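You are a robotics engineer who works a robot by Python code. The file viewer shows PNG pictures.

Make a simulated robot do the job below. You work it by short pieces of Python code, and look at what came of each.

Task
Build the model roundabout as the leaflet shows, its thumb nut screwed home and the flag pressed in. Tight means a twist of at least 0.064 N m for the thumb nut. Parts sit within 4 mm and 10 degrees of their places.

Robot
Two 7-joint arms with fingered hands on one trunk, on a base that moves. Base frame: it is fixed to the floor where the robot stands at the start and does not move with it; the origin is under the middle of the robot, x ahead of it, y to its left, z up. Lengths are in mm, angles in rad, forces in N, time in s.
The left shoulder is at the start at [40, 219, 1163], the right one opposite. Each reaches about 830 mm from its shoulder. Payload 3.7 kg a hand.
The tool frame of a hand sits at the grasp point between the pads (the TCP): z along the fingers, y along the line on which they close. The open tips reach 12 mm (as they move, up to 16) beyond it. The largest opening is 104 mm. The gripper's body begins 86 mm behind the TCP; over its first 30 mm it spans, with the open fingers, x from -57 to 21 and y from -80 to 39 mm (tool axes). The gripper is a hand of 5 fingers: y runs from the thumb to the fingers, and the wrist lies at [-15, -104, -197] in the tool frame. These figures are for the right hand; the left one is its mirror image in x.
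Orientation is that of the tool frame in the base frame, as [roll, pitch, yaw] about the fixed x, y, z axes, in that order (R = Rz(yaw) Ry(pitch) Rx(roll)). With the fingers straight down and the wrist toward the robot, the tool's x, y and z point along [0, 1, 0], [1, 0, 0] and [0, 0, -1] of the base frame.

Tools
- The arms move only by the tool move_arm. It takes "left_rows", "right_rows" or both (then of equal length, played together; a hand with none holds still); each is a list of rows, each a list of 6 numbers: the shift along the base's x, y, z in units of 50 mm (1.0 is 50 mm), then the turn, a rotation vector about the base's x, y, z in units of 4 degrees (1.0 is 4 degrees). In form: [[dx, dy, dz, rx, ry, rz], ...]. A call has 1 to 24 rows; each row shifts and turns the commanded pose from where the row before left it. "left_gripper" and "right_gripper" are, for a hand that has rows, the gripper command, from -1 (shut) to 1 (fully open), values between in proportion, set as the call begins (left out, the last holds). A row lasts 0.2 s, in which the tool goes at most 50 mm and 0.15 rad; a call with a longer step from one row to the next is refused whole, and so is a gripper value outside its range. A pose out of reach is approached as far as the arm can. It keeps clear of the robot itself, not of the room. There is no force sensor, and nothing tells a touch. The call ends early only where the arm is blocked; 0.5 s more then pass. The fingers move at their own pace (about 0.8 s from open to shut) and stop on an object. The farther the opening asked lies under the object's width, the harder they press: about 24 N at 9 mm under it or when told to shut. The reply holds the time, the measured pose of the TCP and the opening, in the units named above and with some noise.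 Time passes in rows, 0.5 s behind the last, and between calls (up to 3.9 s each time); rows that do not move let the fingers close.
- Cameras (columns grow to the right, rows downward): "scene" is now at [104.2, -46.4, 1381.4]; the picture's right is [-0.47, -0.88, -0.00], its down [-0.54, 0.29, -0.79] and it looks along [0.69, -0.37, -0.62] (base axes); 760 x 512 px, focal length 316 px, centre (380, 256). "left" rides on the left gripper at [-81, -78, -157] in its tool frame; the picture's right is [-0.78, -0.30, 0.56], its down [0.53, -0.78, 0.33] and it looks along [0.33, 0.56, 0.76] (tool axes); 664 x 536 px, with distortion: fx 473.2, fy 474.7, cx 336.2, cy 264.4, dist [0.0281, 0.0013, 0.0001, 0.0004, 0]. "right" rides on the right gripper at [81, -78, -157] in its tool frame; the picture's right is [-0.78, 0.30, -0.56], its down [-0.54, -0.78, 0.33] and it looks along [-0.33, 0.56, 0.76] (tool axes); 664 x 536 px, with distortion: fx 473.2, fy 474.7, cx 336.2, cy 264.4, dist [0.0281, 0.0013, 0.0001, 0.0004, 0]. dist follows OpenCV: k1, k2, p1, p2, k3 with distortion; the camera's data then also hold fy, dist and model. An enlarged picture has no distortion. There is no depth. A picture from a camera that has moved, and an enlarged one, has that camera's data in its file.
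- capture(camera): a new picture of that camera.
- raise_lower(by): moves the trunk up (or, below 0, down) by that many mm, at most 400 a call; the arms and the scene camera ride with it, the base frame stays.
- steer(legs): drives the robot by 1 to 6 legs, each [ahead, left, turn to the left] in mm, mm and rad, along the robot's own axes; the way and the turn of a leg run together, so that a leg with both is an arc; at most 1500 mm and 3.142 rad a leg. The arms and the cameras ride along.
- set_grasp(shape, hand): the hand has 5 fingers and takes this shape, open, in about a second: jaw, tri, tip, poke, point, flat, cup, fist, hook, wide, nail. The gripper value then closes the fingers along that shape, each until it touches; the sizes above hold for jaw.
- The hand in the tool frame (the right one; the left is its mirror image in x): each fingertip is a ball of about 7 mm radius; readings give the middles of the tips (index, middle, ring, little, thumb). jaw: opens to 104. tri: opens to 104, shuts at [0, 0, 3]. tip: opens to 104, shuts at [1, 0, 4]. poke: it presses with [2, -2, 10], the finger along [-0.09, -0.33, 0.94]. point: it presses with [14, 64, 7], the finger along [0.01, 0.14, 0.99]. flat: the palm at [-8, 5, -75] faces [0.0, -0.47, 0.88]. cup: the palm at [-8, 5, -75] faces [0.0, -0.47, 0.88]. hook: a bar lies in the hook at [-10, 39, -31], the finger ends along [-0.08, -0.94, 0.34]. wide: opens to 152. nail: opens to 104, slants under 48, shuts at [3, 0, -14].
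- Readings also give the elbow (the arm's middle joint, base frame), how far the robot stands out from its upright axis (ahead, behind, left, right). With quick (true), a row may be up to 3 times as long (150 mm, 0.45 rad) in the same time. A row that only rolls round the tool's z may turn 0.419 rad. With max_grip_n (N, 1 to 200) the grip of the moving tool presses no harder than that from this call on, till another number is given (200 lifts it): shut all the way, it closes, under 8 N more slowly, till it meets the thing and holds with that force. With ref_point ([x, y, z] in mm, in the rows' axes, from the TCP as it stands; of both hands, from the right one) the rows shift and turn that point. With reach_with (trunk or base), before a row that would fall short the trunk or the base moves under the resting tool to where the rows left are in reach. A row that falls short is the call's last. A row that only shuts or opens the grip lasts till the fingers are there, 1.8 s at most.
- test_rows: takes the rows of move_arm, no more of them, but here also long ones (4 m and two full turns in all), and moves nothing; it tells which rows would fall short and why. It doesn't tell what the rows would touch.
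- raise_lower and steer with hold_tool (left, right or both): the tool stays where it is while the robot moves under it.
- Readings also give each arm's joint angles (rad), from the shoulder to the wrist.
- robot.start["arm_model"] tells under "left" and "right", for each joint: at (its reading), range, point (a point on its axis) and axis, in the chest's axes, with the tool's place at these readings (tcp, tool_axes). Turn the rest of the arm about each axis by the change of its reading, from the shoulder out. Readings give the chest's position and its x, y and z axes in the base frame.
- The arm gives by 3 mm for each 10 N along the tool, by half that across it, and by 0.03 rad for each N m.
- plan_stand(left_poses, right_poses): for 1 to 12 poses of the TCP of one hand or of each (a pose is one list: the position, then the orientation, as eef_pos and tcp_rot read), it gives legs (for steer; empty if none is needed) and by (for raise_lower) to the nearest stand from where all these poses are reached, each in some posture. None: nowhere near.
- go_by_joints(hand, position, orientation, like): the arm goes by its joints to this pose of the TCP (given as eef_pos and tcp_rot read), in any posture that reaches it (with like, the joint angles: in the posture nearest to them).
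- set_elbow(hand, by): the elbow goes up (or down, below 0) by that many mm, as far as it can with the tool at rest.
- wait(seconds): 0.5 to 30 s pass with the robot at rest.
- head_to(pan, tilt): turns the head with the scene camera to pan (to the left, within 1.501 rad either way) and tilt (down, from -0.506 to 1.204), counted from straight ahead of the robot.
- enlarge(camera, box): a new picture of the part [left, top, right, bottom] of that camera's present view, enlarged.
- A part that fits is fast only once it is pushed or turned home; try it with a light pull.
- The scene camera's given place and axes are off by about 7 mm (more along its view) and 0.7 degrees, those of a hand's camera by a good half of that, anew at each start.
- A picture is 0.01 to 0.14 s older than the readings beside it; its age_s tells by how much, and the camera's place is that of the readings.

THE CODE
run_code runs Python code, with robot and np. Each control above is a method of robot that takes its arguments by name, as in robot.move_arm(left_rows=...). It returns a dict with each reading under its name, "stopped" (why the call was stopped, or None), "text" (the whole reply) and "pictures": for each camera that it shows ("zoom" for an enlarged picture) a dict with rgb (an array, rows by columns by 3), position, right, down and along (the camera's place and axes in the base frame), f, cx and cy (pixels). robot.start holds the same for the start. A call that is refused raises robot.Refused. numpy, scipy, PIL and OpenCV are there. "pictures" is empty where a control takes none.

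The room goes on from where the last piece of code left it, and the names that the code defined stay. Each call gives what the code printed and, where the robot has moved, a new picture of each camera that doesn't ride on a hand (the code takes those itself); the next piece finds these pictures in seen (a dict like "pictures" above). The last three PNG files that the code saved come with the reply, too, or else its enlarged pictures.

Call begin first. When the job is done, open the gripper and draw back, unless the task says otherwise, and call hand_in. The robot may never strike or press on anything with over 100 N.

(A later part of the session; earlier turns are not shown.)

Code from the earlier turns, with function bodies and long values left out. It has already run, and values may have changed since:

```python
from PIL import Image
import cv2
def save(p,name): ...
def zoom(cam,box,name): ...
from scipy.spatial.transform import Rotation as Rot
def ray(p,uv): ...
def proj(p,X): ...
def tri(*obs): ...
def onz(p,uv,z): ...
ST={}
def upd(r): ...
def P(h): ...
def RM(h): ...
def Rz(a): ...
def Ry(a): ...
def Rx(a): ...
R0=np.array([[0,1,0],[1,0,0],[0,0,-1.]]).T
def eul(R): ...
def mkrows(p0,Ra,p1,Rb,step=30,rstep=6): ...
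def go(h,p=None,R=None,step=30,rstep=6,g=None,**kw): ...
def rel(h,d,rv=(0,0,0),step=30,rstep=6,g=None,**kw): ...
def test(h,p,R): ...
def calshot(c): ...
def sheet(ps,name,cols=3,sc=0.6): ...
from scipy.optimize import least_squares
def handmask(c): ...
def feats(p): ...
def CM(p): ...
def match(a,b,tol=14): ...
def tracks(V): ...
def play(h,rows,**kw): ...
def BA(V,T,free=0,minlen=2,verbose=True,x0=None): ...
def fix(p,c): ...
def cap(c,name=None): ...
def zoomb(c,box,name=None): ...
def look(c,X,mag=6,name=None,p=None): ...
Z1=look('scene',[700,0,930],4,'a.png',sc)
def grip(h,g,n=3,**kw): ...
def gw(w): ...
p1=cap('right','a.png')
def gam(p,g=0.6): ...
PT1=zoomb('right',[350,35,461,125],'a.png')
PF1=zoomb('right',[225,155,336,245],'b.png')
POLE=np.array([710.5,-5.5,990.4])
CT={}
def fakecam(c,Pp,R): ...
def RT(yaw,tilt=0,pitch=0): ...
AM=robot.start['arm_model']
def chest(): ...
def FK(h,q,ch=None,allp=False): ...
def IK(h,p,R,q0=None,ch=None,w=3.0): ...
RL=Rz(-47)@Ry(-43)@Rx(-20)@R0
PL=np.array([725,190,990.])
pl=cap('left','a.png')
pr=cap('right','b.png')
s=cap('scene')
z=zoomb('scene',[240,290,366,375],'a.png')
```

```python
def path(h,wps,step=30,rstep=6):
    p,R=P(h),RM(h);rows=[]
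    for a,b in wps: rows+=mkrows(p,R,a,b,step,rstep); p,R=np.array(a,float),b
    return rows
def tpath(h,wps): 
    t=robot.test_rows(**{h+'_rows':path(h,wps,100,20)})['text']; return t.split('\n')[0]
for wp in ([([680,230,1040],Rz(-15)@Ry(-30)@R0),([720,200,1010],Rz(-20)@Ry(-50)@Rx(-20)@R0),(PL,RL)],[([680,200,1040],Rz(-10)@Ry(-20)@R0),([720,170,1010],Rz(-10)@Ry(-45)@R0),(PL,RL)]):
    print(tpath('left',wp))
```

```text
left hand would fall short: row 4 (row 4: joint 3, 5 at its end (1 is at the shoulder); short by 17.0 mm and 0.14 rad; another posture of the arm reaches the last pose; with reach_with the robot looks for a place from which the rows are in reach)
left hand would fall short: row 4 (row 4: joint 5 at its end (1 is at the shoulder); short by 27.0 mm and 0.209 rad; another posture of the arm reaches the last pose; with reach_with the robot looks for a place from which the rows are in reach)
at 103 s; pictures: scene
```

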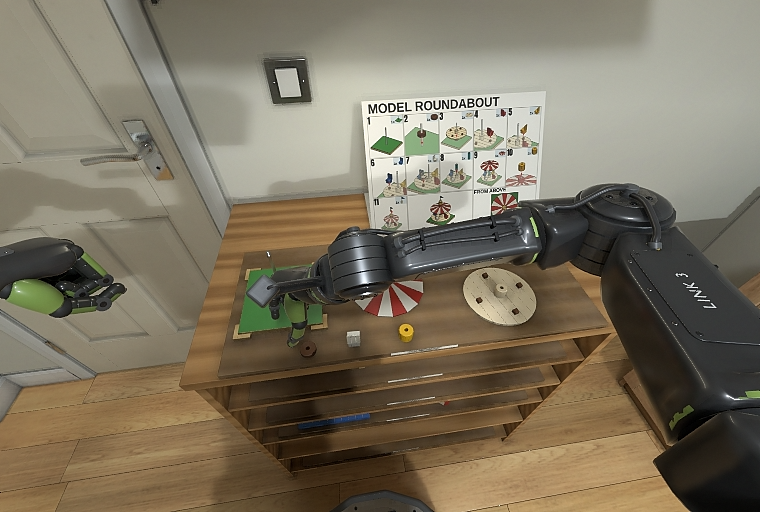

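```python
q,e,m=IK('left',PL,RL,q0=[1.4,1.0,-1.4,1.8,0.8,-0.5,0.8]); print(np.round(q,2).tolist(),e,m)
q,e,m=IK('left',PL,RL,q0=[0.8,0.8,-0.6,1.8,-0.8,0.5,0]); print(np.round(q,2).tolist(),e,m)
PM=np.array([600,330,1080.])
for q0 in ([1.4,1.0,-1.4,1.8,0.8,-0.5,0.8],[1.4,1.0,-1.4,1.8,0.,0.5,1.8],[1.4,1.6,-1.2,2,1.7,-0.8,0.1]):
    q,e,m=IK('left',PM,RL,q0=q0); print(np.round(q,2).tolist(),e,m)
```

```text
[1.38, 1.38, -1.72, 1.55, 0.1, 0.78, 1.5] 0.014208577331856905 0.8479502857974186
[0.71, 1.34, -0.9, 1.55, -0.19, 0.79, 1.71] 0.011434828000340656 0.9599011250378637
[2.57, 1.99, -2.22, 1.61, 2.55, -1.33, -0.96] 0.07057256787871005 0.3091766037733561
[1.35, 1.85, -1.49, 1.61, -0.04, 1.19, 1.73] 0.0035653611611398336 0.7132945522673935
[2.54, 1.99, -2.21, 1.61, 2.57, -1.32, -0.98] 0.06665477572925008 0.29412914778014265
at 103 s; pictures: none, as the robot has not moved
```

```python
go('left',[560,330,1090],Rz(-15)@Ry(-10)@R0)
print(ST['left_joint angles'])
q,e,m=IK('left',PM,RL,q0=[0.9,1.5,-1.0,1.6,-0.1,1.1,1.7]); print(np.round(q,2).tolist(),e,m)
try:
    r=upd(robot.go_by_joints(hand='left',position=list(PM),orientation=eul(RL),like=list(q)))
    print(r['text'])
except robot.Refused as ex: print('refused',ex)
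```

```text
[1.548, 2.08, -1.161, 2.283, -1.398, 1.033, -3.011]
[0.94, 1.87, -1.24, 1.61, 0.13, 1.19, 1.58] 0.0035906353807978815 0.6911336064098688
time: 110.4
left_eef_pos: [600.1, 330.0, 1080.7]
left_tcp_rot: [2.359, 0.258, 0.506]
left_grip_width: 0.2
left_shape: fist
left_fingertips: [[-6.2, -4.9, -57.8], [8.7, -6.9, -58.3], [24.0, -8.9, -62.3], [37.0, -10.5, -67.1], [-19.8, 18.6, -18.7]]
left_joint angles: [0.873, 1.888, -1.187, 1.609, 0.161, 1.208, 1.567]
left_elbow: [246.5, 471.7, 1222.5]
right_eef_pos: [601.3, -8.1, 929.4]
right_tcp_rot: [-3.138, -0.383, 1.916]
right_grip_width: 45.3
right_shape: tip
right_fingertips: [[0.3, 30.0, 4.5], [-9.0, -4.1, -47.3], [-24.7, -6.5, -55.0], [-35.9, -7.2, -61.4], [0.4, -31.0, 3.6]]
right_joint angles: [1.454, 0.398, -1.639, 1.998, 0.899, -0.962, 1.436]
right_elbow: [480.9, -418.0, 1130.8]
trunk travel left (down, up): [-403.0, 69.0]
robot x, y, heading: [190.1, -51.1, -0.137]
stands out: [464.0, 343.0, 674.0, 379.0]
chest position: [193.3, -47.1, 1163.6]
chest axes: [[0.9905, -0.1374, -0.0011], [0.1374, 0.9905, -0.0022], [0.0014, 0.002, 1.0]]
head pan, tilt: [-0.148, 0.799]
at 110 s; pictures: scene
```

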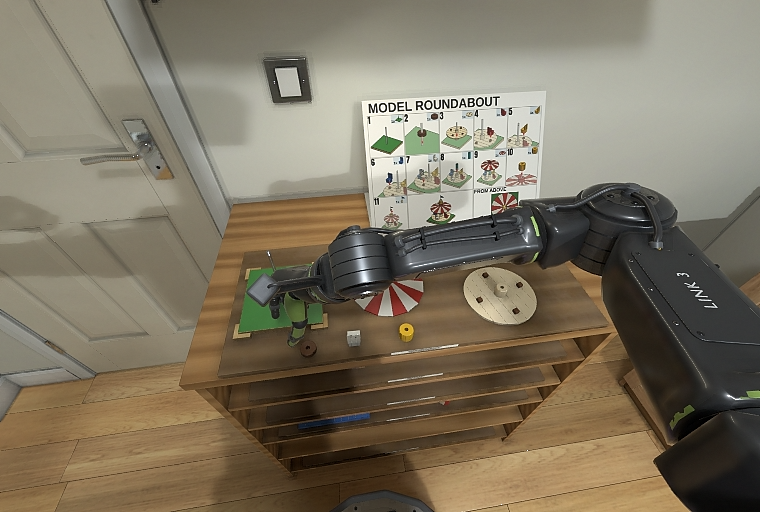

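```python
go('left',PL,RL)
go('right',[585,-36,915],RT(20,22))
upd(robot.wait(seconds=0.5))
print(P('left'),ST['left_joint angles'],P('right'))
pl=cap('left','a.png'); pr=cap('right'); s=cap('scene')
W2=look('right',[585,-36,869],5,'b.png',pr); W2s=look('scene',[585,-36,869],6,'c.png',s)
```

```text
[724.6 190.9 988.2] [0.869, 1.375, -1.121, 1.56, -0.08, 0.778, 1.616] [583.4 -35.1 916. ]
at 114 s; pictures: scene, a.png, b.png, c.png
```

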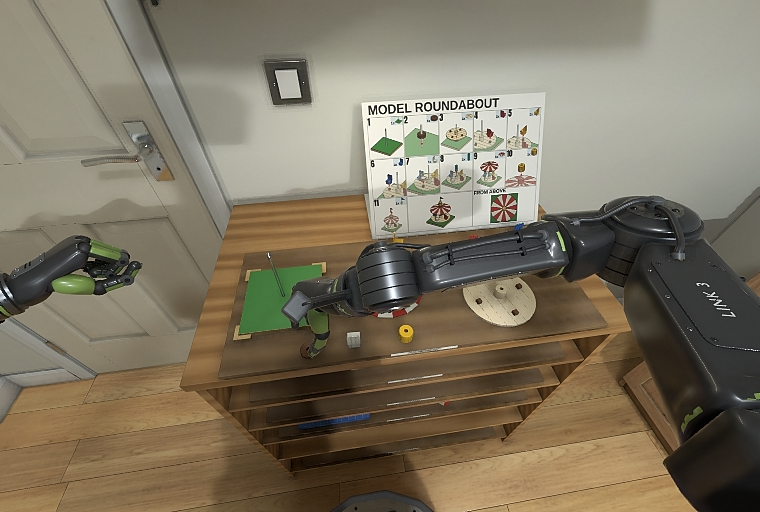

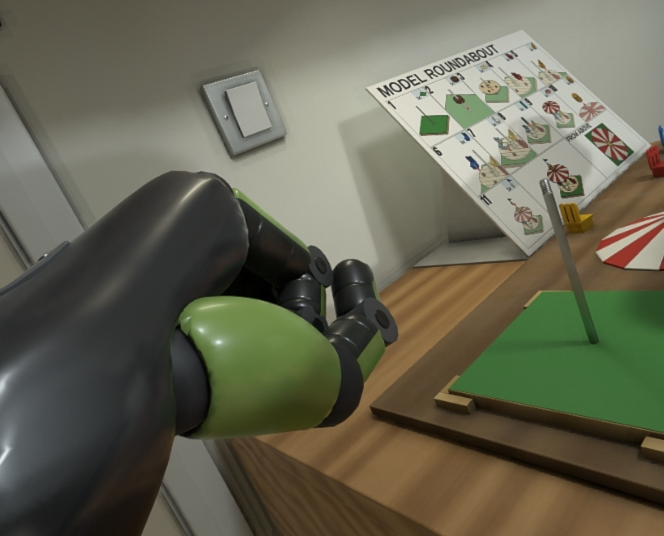

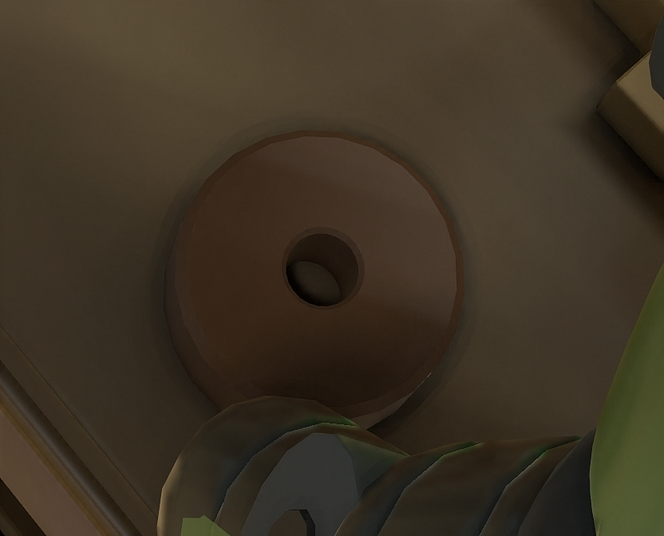

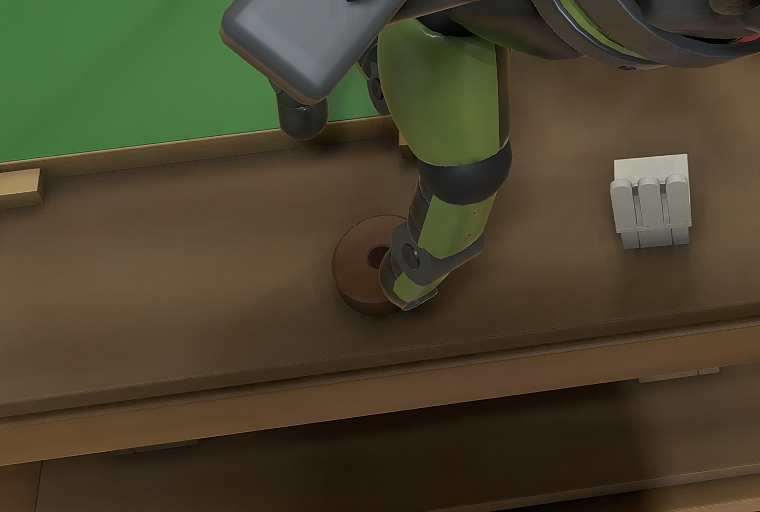

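```python
WA,res=tri((W2,(323,268)),(z,(409,350))); print(WA,res)
print('dia',np.linalg.norm(onz(W2,(178,270),WA[2]-1)-onz(W2,(464,275),WA[2]-1)),'hole',np.linalg.norm(onz(W2,(287,268),WA[2])-onz(W2,(359,268),WA[2])))
go('right',[600,-60,1030],RT(20,0))
go('right',[735,-80,1020],RT(20,0))
upd(robot.wait(seconds=0.5))
def draw(p,segs,name=None,col=(255,0,255),g=0.7,im=None):
    im=gam(p,g).copy() if im is None else im
    for s_ in segs:
        uv=np.atleast_2d(proj(p,s_))-0.5
        if len(uv)==1: cv2.drawMarker(im,tuple(np.round(uv[0]).astype(int).tolist()),col,cv2.MARKER_CROSS,9,1)
        else: cv2.polylines(im,[np.round(uv*16).astype(np.int32)],False,col,1,cv2.LINE_AA,4)
    if name: Image.fromarray(im).save(name)
    return im
def circ(c,r,R=np.eye(3),n=48):
    a=np.linspace(0,2*np.pi,n+1); return np.array(c)+(np.c_[r*np.cos(a),r*np.sin(a),0*a])@R.T
def T2W(x,h='right'): return P(h)+np.array(x,float)@RM(h).T
HP1=look('left',T2W([0,0,-45]),2.6); P1,R1=P('right'),RM('right')
draw(HP1,[T2W([[-10,y,z] for y in(-60,60)]) for z in(0,-20,-40,-60,-80,-100)]+[T2W([[-10,y,z] for z in(0,-100)]) for y in(-60,-40,-20,0,20,40,60)],'a.png')
go('right',[735,-80,1020],RT(100,0))
upd(robot.wait(seconds=0.5))
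HP2=look('left',T2W([0,0,-45]),2.6); P2,R2=P('right'),RM('right')
draw(HP2,[T2W([[x,20,z] for x in(-60,40)]) for z in(0,-20,-40,-60,-80,-100)]+[T2W([[x,20,z] for z in(0,-100)]) for x in(-60,-40,-20,0,20,40)],'b.png');
```

```text
[584.  -35.8 870.7] [0.4, 0.4]
dia 27.45336522212826 hole 6.892032065913962
go: off by [1.8 2.9 1.1] [ 0.2  0.3 -0.2]
at 121 s; pictures: scene, a.png, b.png
```

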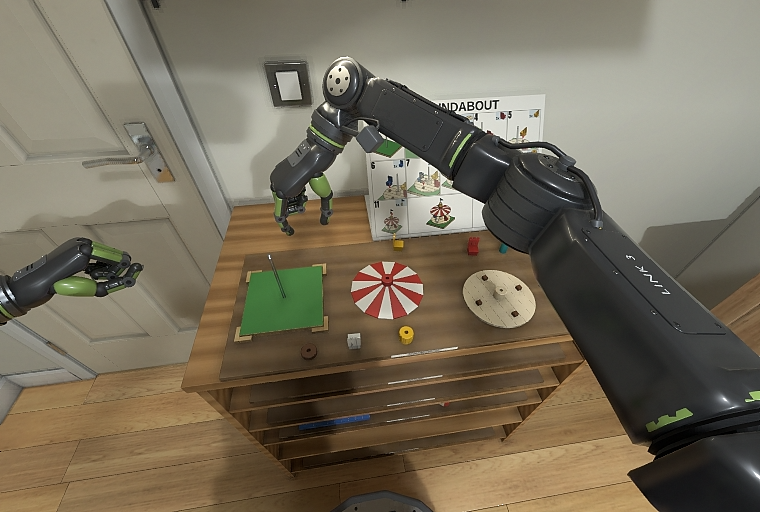

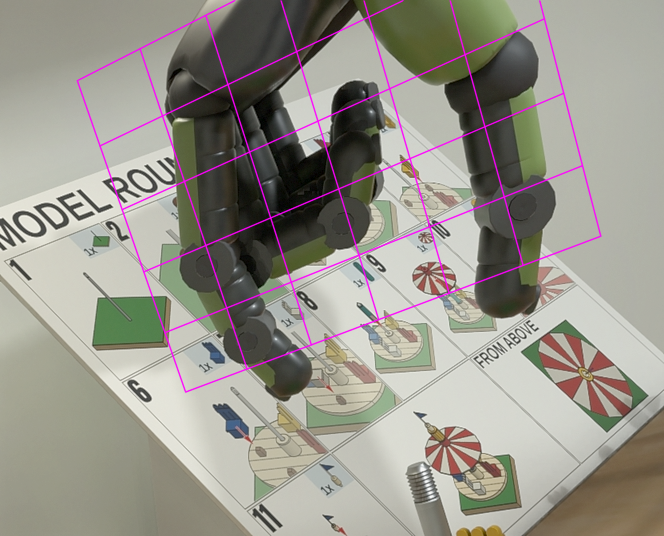

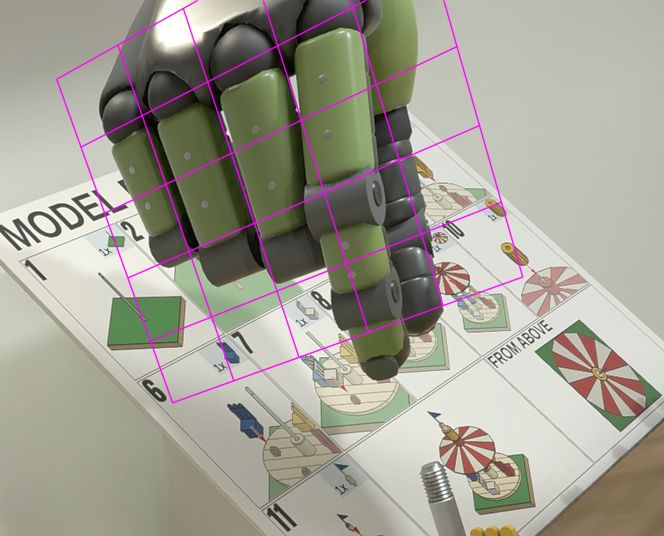

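```python
print('board corner',tri((pl,(371,405.5)),(Z1,(267,144)),(p1,(228,-3))),tri((pl,(371,405.5)),(Z1,(267,144))))
print('base corner',tri((pl,(459,376)),(Z1,(288,218)),(p1,(228,52))))
print('pole top',tri((HP2,(431,464)),(PT1,(371,235))),tri((HP1,(417,464)),(PT1,(371,235))))
print('pole foot',tri((pl,(593.5,341)),(PF1,(320,260))))
go('right',[620,-70,1020],RT(27,10))
go('right',[585,-36,915],RT(27,22),g=gw(42))
upd(robot.wait(seconds=0.5))
pr=cap('right'); W3=look('right',WA,5,None,pr)
draw(W3,[circ(WA,3.5),circ(WA,13.3),circ(WA-[0,0,10],3.5),circ(WA-[0,0,10],14)],'a.png');
```

```text
board corner (array([864.7,  71.1, 858.1]), [1.1, 4.2, 5.1]) (array([866.2,  70.6, 860.2]), [1.7, 1.7])
base corner (array([782.3,  55.3, 882.2]), [1.4, 2.3, 2.1])
pole top (array([708.4,  -4.6, 992.9]), [0.6, 0.6]) (array([708.3,  -4.6, 993. ]), [0.6, 0.6])
pole foot (array([708.8,  -4.8, 873.1]), [0.5, 0.5])
at 126 s; pictures: scene, a.png
```

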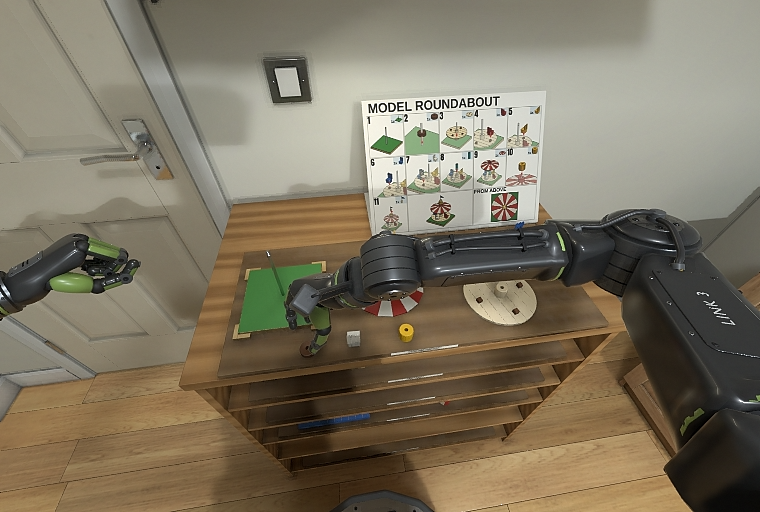

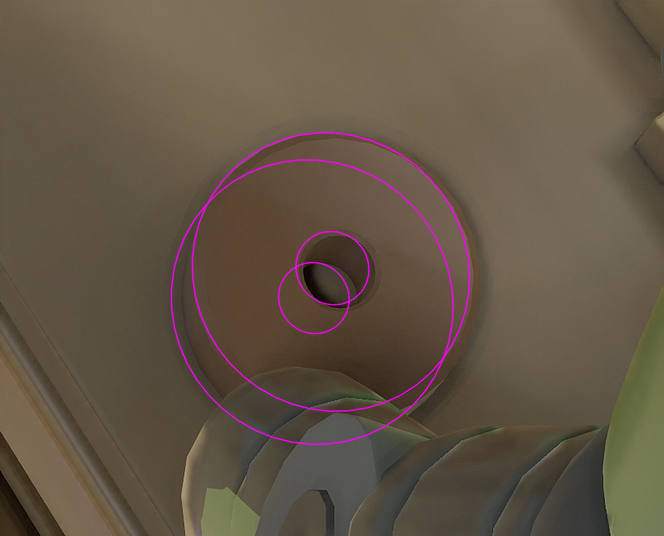

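```python
POLE=np.array([708.5,-4.7,993.0]); ZB=861.
WA=(onz(W3,(337,271),871)+onz(W2,(323,268),871))/2; print(WA)
def best(h,p=None):
    p=p or cap(h); Rc=CM(p)@CT[h][1].T; 
    R=Rot.from_matrix([Rc,Rc,RM(h)]).mean().as_matrix()
    Pc=p['position']-Rc@CT[h][0]
    return (Pc+P(h))/2,R
def adj(h,p,R=None,step=15,**kw):
    Pb,Rb=best(h); R=Rb if R is None else R
    return play(h,mkrows(Pb,Rb,p,R,step,4),**kw)
Rg=RT(27,22); TIP=np.array([0.4,-0.5,4])
tgt=np.r_[WA[:2],ZB+7.6]-Rg@TIP; print(tgt)
adj('right',tgt+[0,0,12],Rg)
adj('right',tgt+[0,0,2],Rg,step=5)
upd(robot.wait(seconds=0.5))
pr=cap('right'); print(best('right',pr)[0],P('right'),ST['right_fingertips'])
def tips(h='right',idx=(0,4)): return [T2W(ST[h+'_fingertips'][i],h) for i in idx]
W4=look('right',WA,3.5,None,pr)
draw(W4,[circ(WA,3.5),circ(WA,13.3)]+[t for t in tips()],'a.png');
look('scene',WA,6,'b.png');
```

```text
[583.9 -35.9 871. ]
[585.2 -37.3 872.2]
[585.1 -36.3 874.4] [585.1 -35.6 874.3] [[-0.2, 27.7, 3.9], [-9.0, -4.1, -47.3], [-24.7, -6.5, -55.0], [-35.9, -7.2, -61.4], [-0.3, -28.6, 3.2]]
at 128 s; pictures: scene, a.png, b.png
```

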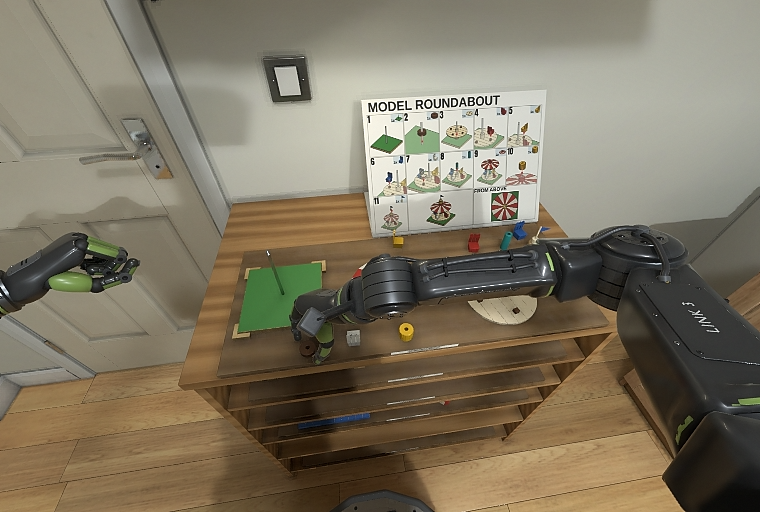

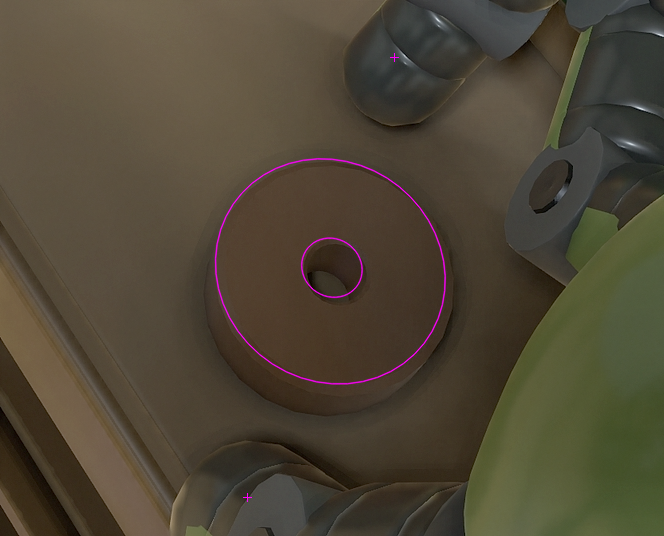

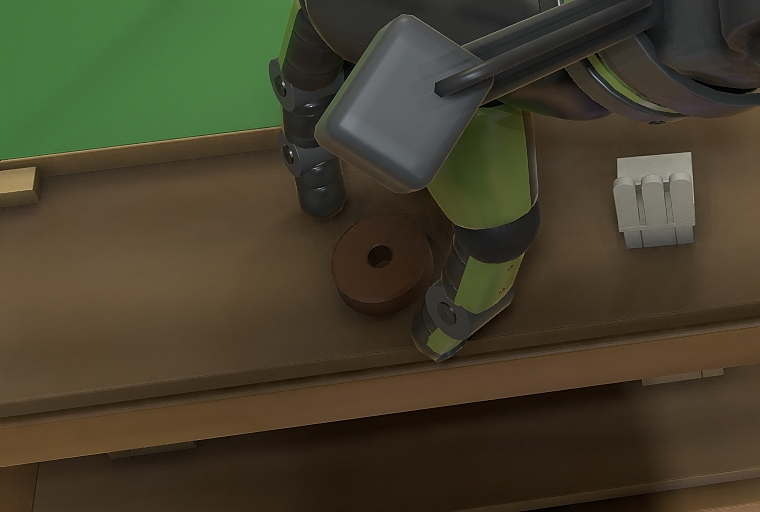

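```python
rel('right',[0.3,-0.7,-2.3])
print(grip('right',-1,n=2,max_grip_n=7), ST['right_fingertips'],P('right'))
pr=cap('right'); a=look('right',WA,3.5,None,pr)
rel('right',[0,0,24],step=8)
print(ST['right_grip_width'])
pr=cap('right'); b=zoomb('right',[240,270,430,423]); c=look('scene',WA+[0,0,20],6)
sheet([gam(a),gam(b)],'a.png',2,1); save(c,'b.png')
```

```text
30.0 [[0.0, 19.9, 4.7], [-9.0, -4.1, -47.3], [-24.7, -6.5, -55.0], [-35.9, -7.2, -61.4], [1.2, -26.2, 2.1]] [586.6 -37.5 872.9]
21.0
at 131 s; pictures: scene, a.png, b.png
```

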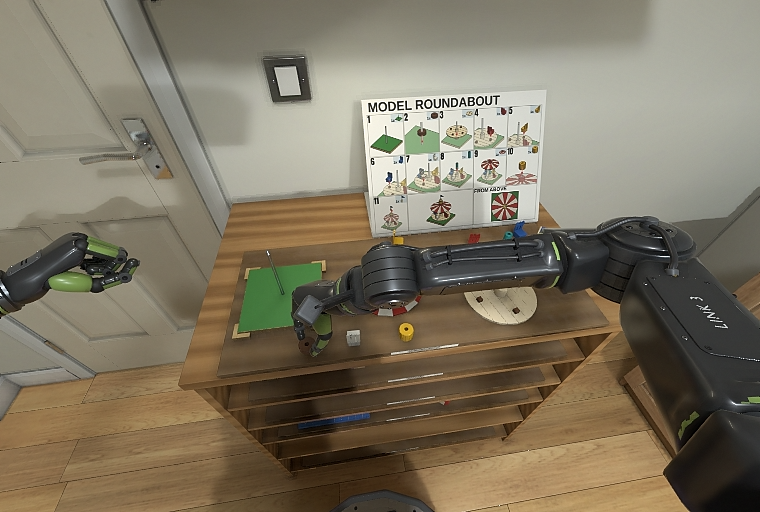

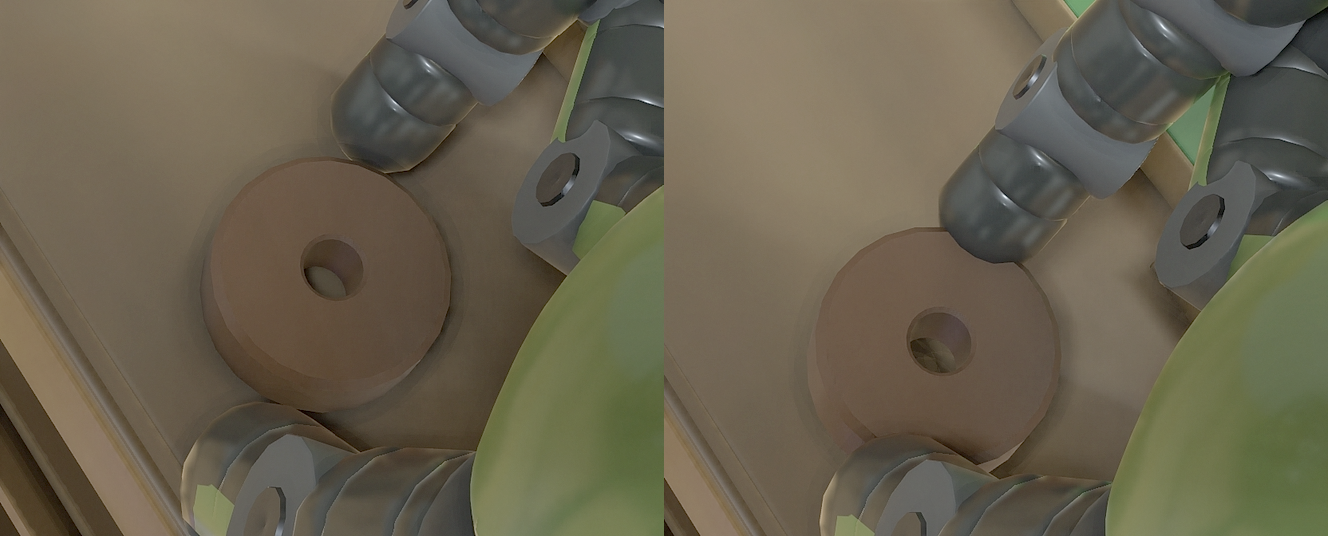

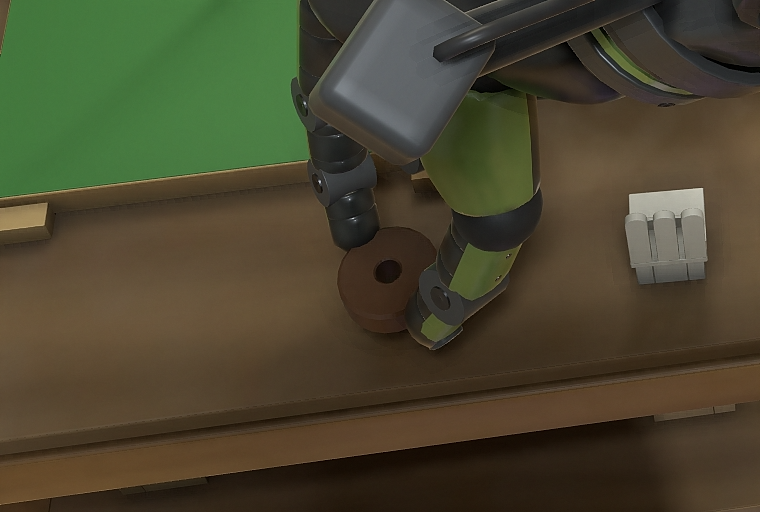

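```python
def close(h,f,maxit=8):
    w=grip(h,-1,n=3,max_grip_n=f)
    for i in range(maxit):
        upd(robot.wait(seconds=0.5)); w2=ST[h+'_grip_width']
        if abs(w2-w)<0.25: break
        w=w2
    print('grip',w2,'tips',ST[h+'_fingertips'][0],ST[h+'_fingertips'][1],ST[h+'_fingertips'][4]); return w2
print(grip('right',gw(37),max_grip_n=200),ST['right_fingertips'])
pr=cap('right'); a=look('right',WA,3.5,None,pr)
draw(a,[circ(WA,3.5),circ(WA,13.3)]+[t for t in tips()],'a.png');
```

```text
37.7 [[-0.2, 25.7, 3.9], [-8.9, -4.5, -46.0], [-24.8, -6.9, -55.4], [-35.8, -8.7, -61.9], [0.8, -26.8, 1.7]]
at 132 s; pictures: scene, a.png
```

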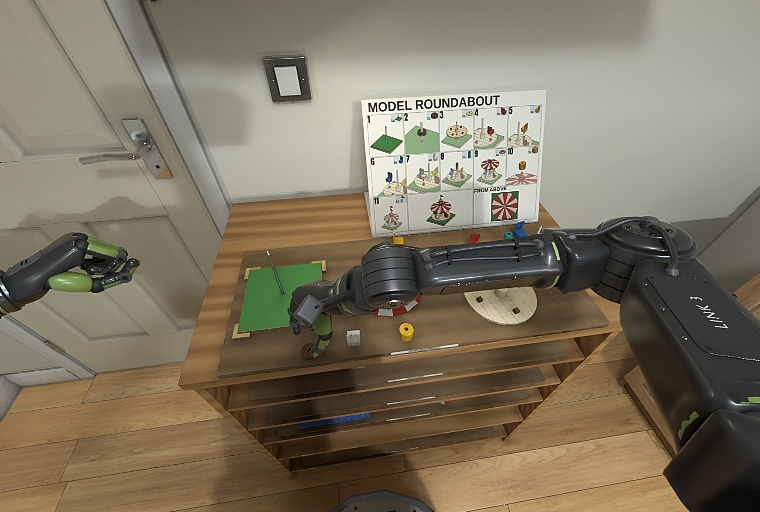

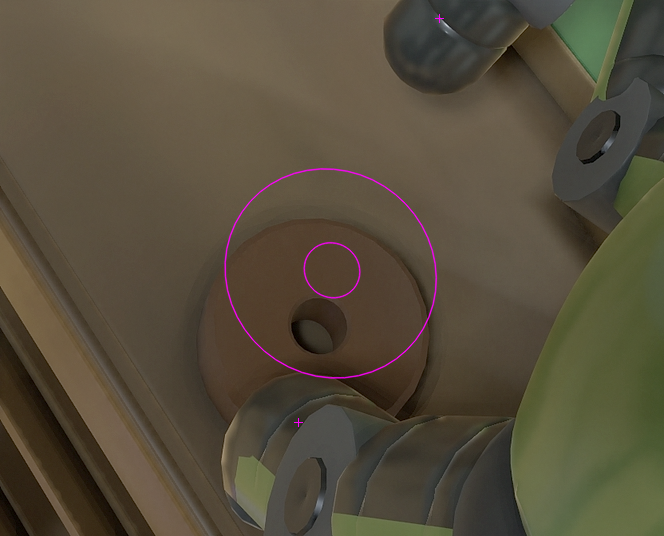

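```python
WA=onz(a,(319,325),871); print(WA)
tgt=np.r_[WA[:2],ZB+7.4]-Rg@TIP
adj('right',tgt+[0,0,18],Rg)
adj('right',tgt+[0,0,4],Rg,step=7)
pr=cap('right'); a=look('right',WA,3.5,None,pr)
Pb,Rb=best('right',pr); print(Pb-tgt)
adj('right',tgt,Rg,step=4)
print(best('right')[0]-tgt)
close('right',5)
b=zoomb('right',[240,270,430,423]); c=look('scene',WA,6)
sheet([gam(a),gam(b)],'a.png',2,1); save(c,'b.png')
```

```text
[577.9 -39.8 871. ]
[ 0.6 -0.2  3.7]
[-0.2 -0.9  1.6]
grip 15.6 tips [0.1, 12.9, 4.4] [-9.1, -3.5, -52.1] [0.3, -23.9, 3.5]
at 136 s; pictures: scene, a.png, b.png
```

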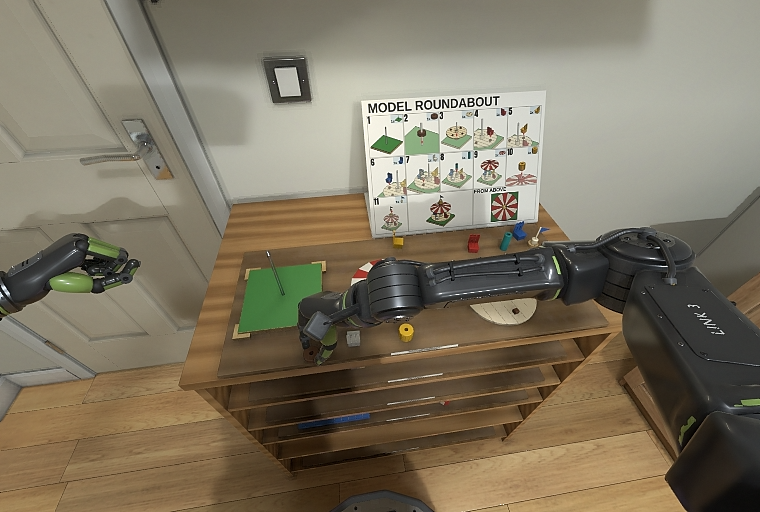

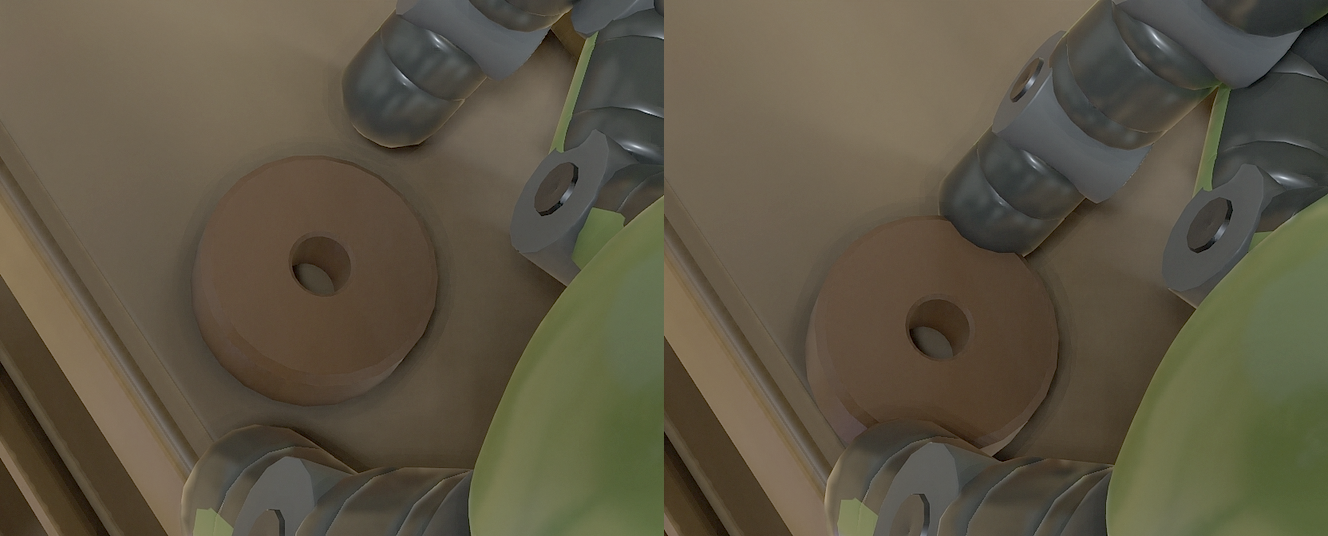

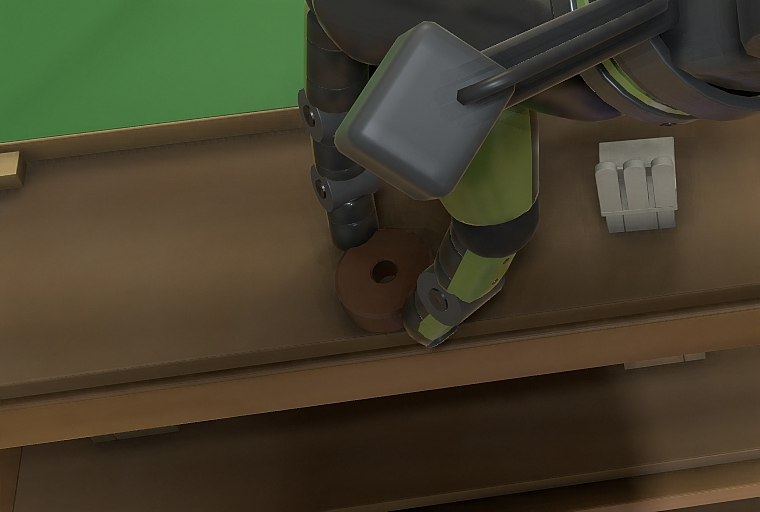

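```python
rel('right',[2,1,8],step=4)
b1=zoomb('right',[240,270,430,423]); print(ST['right_grip_width'],ST['right_fingertips'])
upd(robot.wait(seconds=1.5))
b2=zoomb('right',[240,270,430,423]); print(ST['right_grip_width'],ST['right_fingertips'])
sheet([gam(b1),gam(b2)],'a.png',2,1)
```

```text
15.3 [[0.5, 12.5, 4.2], [-8.2, -2.3, -55.6], [-24.8, -5.4, -61.8], [-36.6, -7.8, -69.0], [0.3, -23.9, 3.5]]
15.3 [[0.5, 12.5, 4.2], [-8.5, -3.0, -54.4], [-24.5, -6.5, -60.9], [-35.7, -7.0, -66.9], [0.3, -23.9, 3.5]]
at 139 s; pictures: scene, a.png
```

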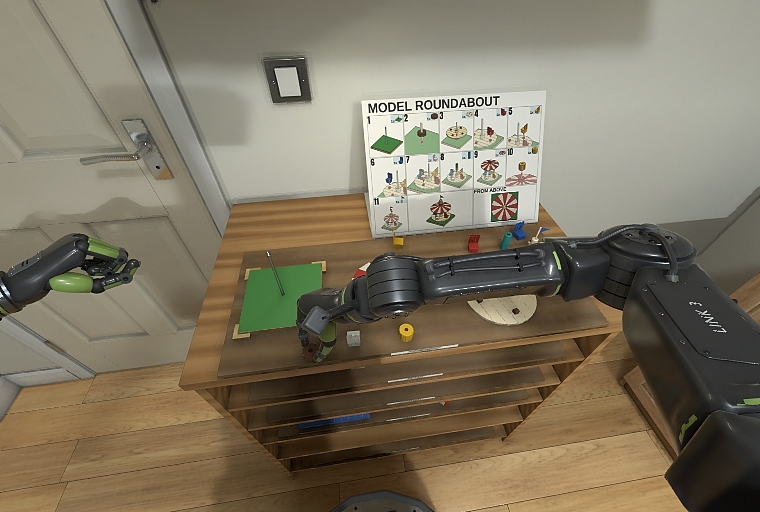

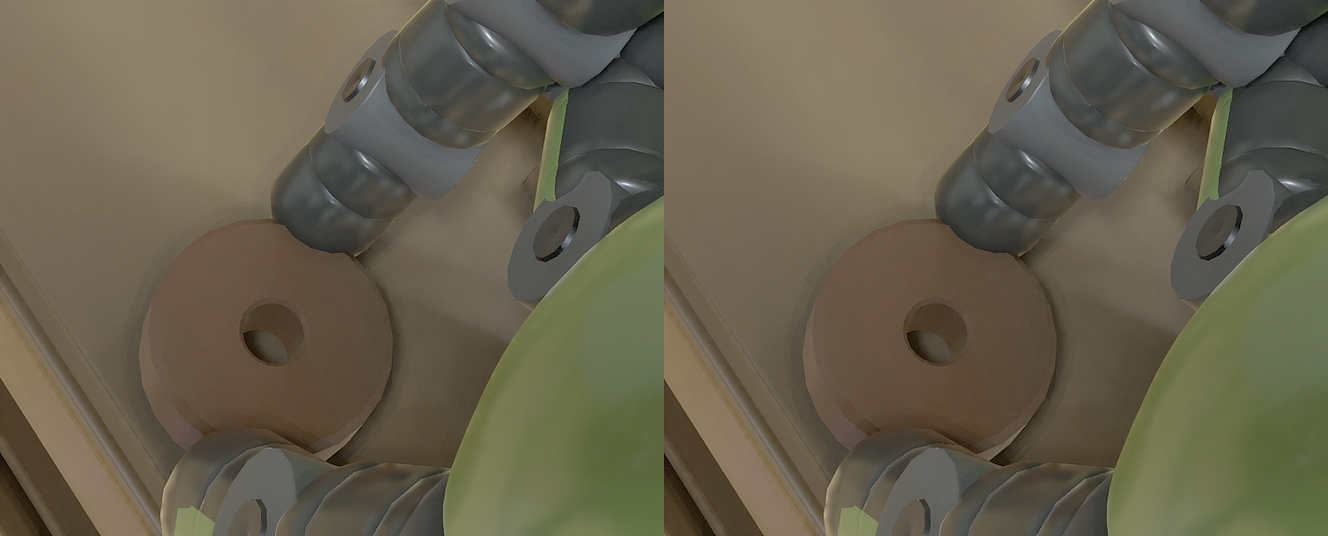

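```python
rel('right',[10,5,40],step=10)
go('right',[620,-30,1020],Rg,step=20)
OB=np.array([0.4,-5.7,4.])
go('right',POLE+[0,0,22]-Rg@OB,Rg,step=20)
upd(robot.wait(seconds=0.5))
pl=cap('left'); A=look('left',POLE+[0,0,12],6,None,pl); B=zoomb('right',[265,310,398,417])
draw(A,[POLE,circ(POLE,2)],'a.png');draw(B,[POLE,circ(POLE,2)],'b.png');print(P('right'),ST['right_joint angles'])
```

```text
[ 713.7   -3.2 1017.8] [1.546, 0.257, -1.433, 1.47, 1.417, -0.967, 0.761]
at 144 s; pictures: scene, a.png, b.png
```

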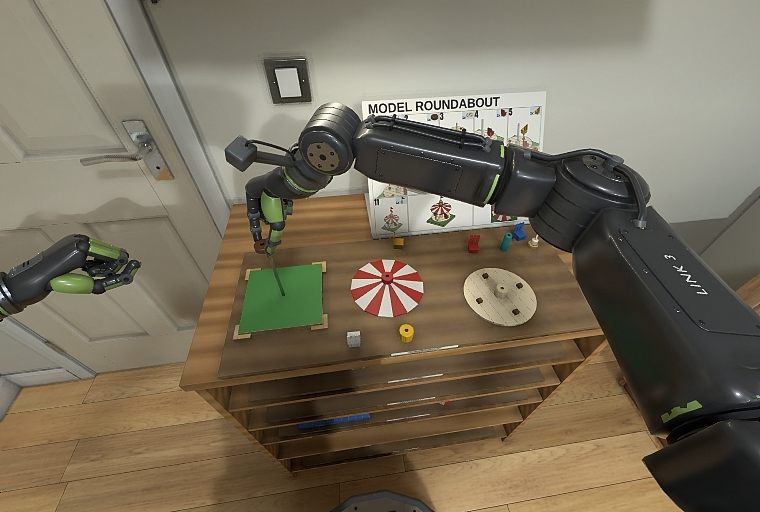

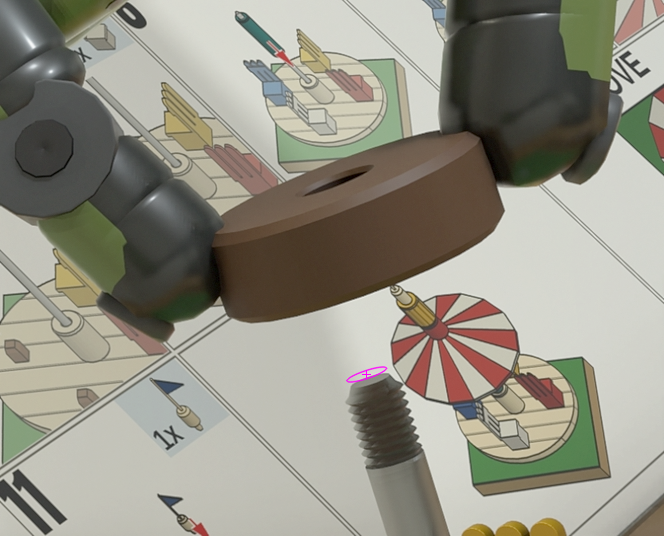

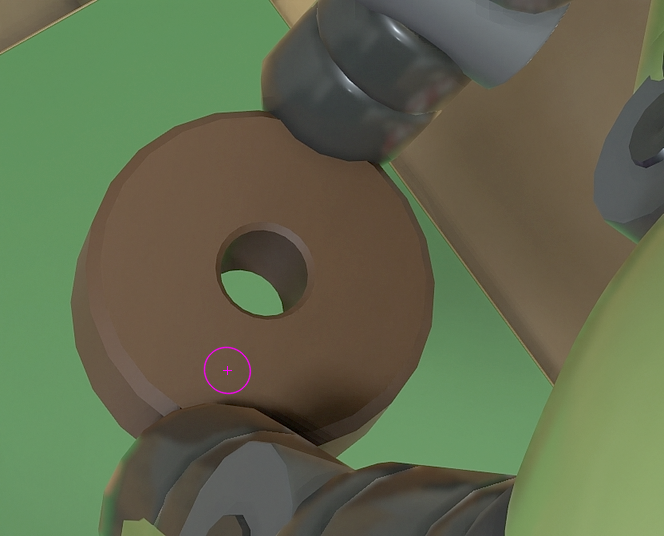

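```python
def anchor(p,uv,X):
    q=dict(p); o,d=ray(p,uv); v=np.array(X)-o; q['position']=o+(v-(v@d)*d); return q
A2=anchor(A,(371,379),POLE)
Tp,res=tri((A2,(339,181)),(B,(264,269))); print(Tp,res,Tp-POLE)
Bt=onz(B,(242,313),Tp[2]-9.5); print(Bt-Tp)
C=look('scene',POLE+[0,0,10],6)
im=draw(C,[POLE,circ(Tp,14),circ(Tp,3.5)]); Image.fromarray(im).save('a.png')
draw(A2,[circ(Tp,13.3),circ(Tp,3.9),circ(Tp-[0,0,9.3],14),np.array([POLE,POLE+[0,0,40]])],'b.png');
```

```text
[ 706.8   -3.4 1015.1] [1.6, 1.6] [-1.7  1.3 22.1]
[ 1.5  0.1 -9.5]
at 144 s; pictures: a.png, b.png
```

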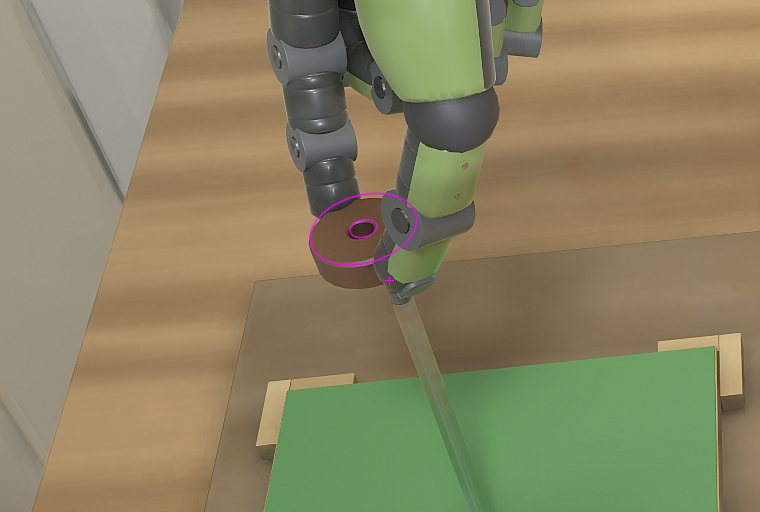

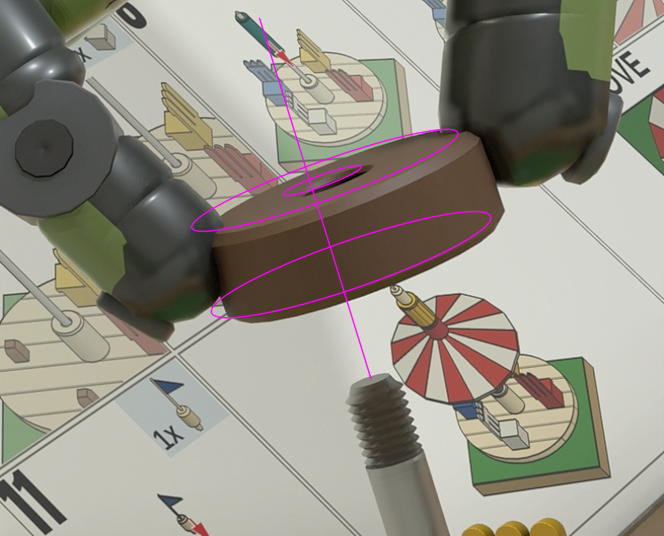

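```python
def hxy(yaw): a=np.radians(yaw); return np.array([-np.sin(a),np.cos(a),0]),np.array([np.cos(a),np.sin(a),0])
hx,hy=hxy(27)
rel('right',hy*2.0-hx*2.5+[0,0,-8],rv=-3*hx,step=4,ref_point=list(RM('right')@OB))
upd(robot.wait(seconds=0.5))
pl=cap('left'); A=look('left',POLE+[0,0,12],6,None,pl); B=zoomb('right',[265,310,398,417]); C=look('scene',POLE+[0,0,10],6)
A2=anchor(A,(371,379),POLE)
draw(A2,[np.array([POLE,POLE+[0,0,40]])],'a.png');draw(B,[POLE],'b.png');draw(C,[POLE],'c.png');
```

```text
at 145 s; pictures: scene, a.png, b.png, c.png
```

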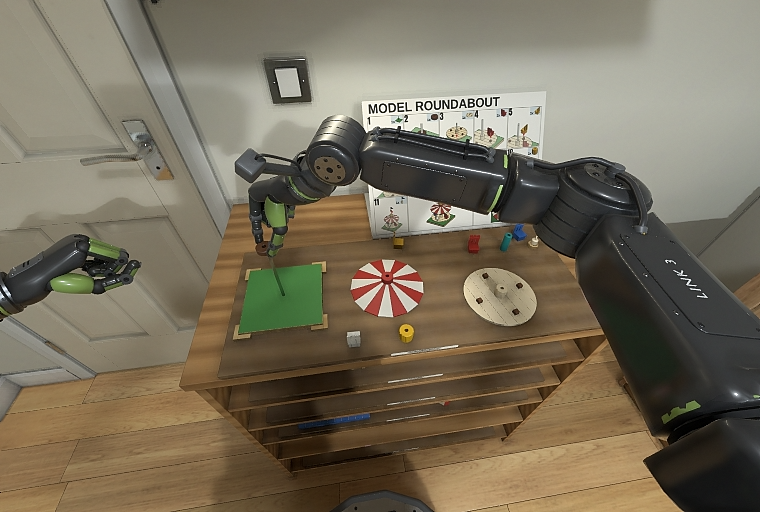

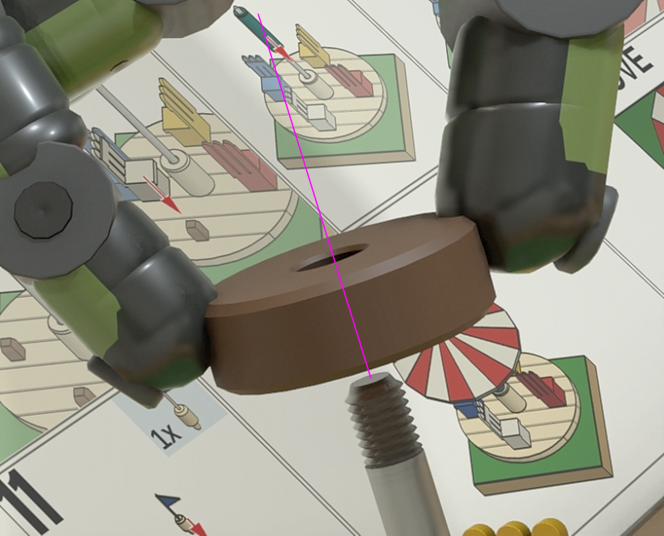

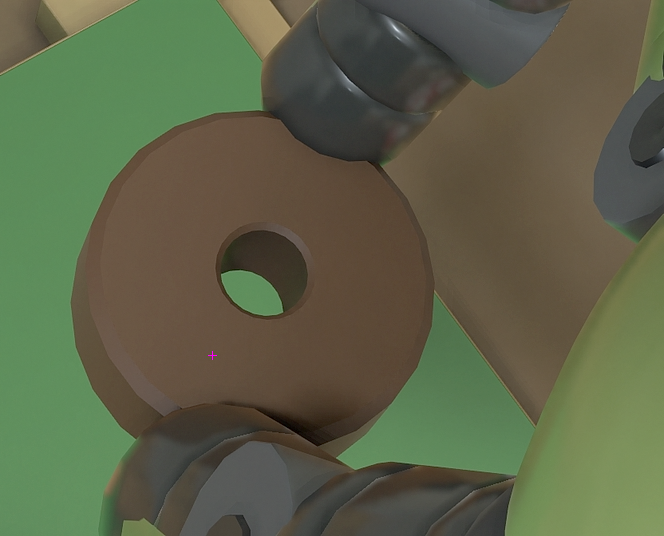

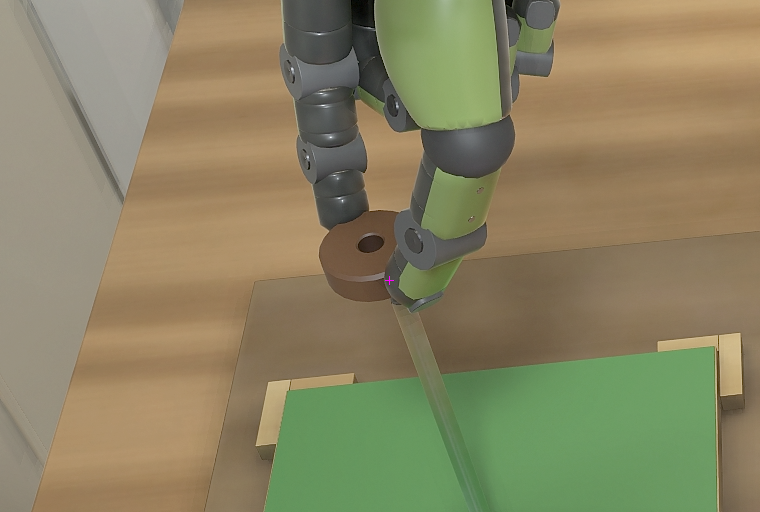

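```python
Pa=best('right')[0]
rel('right',-hx*20,step=5)
upd(robot.wait(seconds=0.5))
pr=cap('right'); B=zoomb('right',[240,290,406,424]); print(best('right',pr)[0]-Pa,-hx*20)
pl=cap('left'); A=look('left',POLE+[0,0,12],6,None,pl); C=look('scene',POLE+[0,0,10],6)
A2=anchor(A,(371,379),POLE)
draw(A2,[np.array([POLE,POLE+[0,0,40]])],'a.png');draw(B,[POLE],'b.png');draw(C,[POLE],'c.png');
```

```text
[ 10.3 -17.9  -1.4] [  9.1 -17.8  -0. ]
at 147 s; pictures: scene, a.png, b.png, c.png
```

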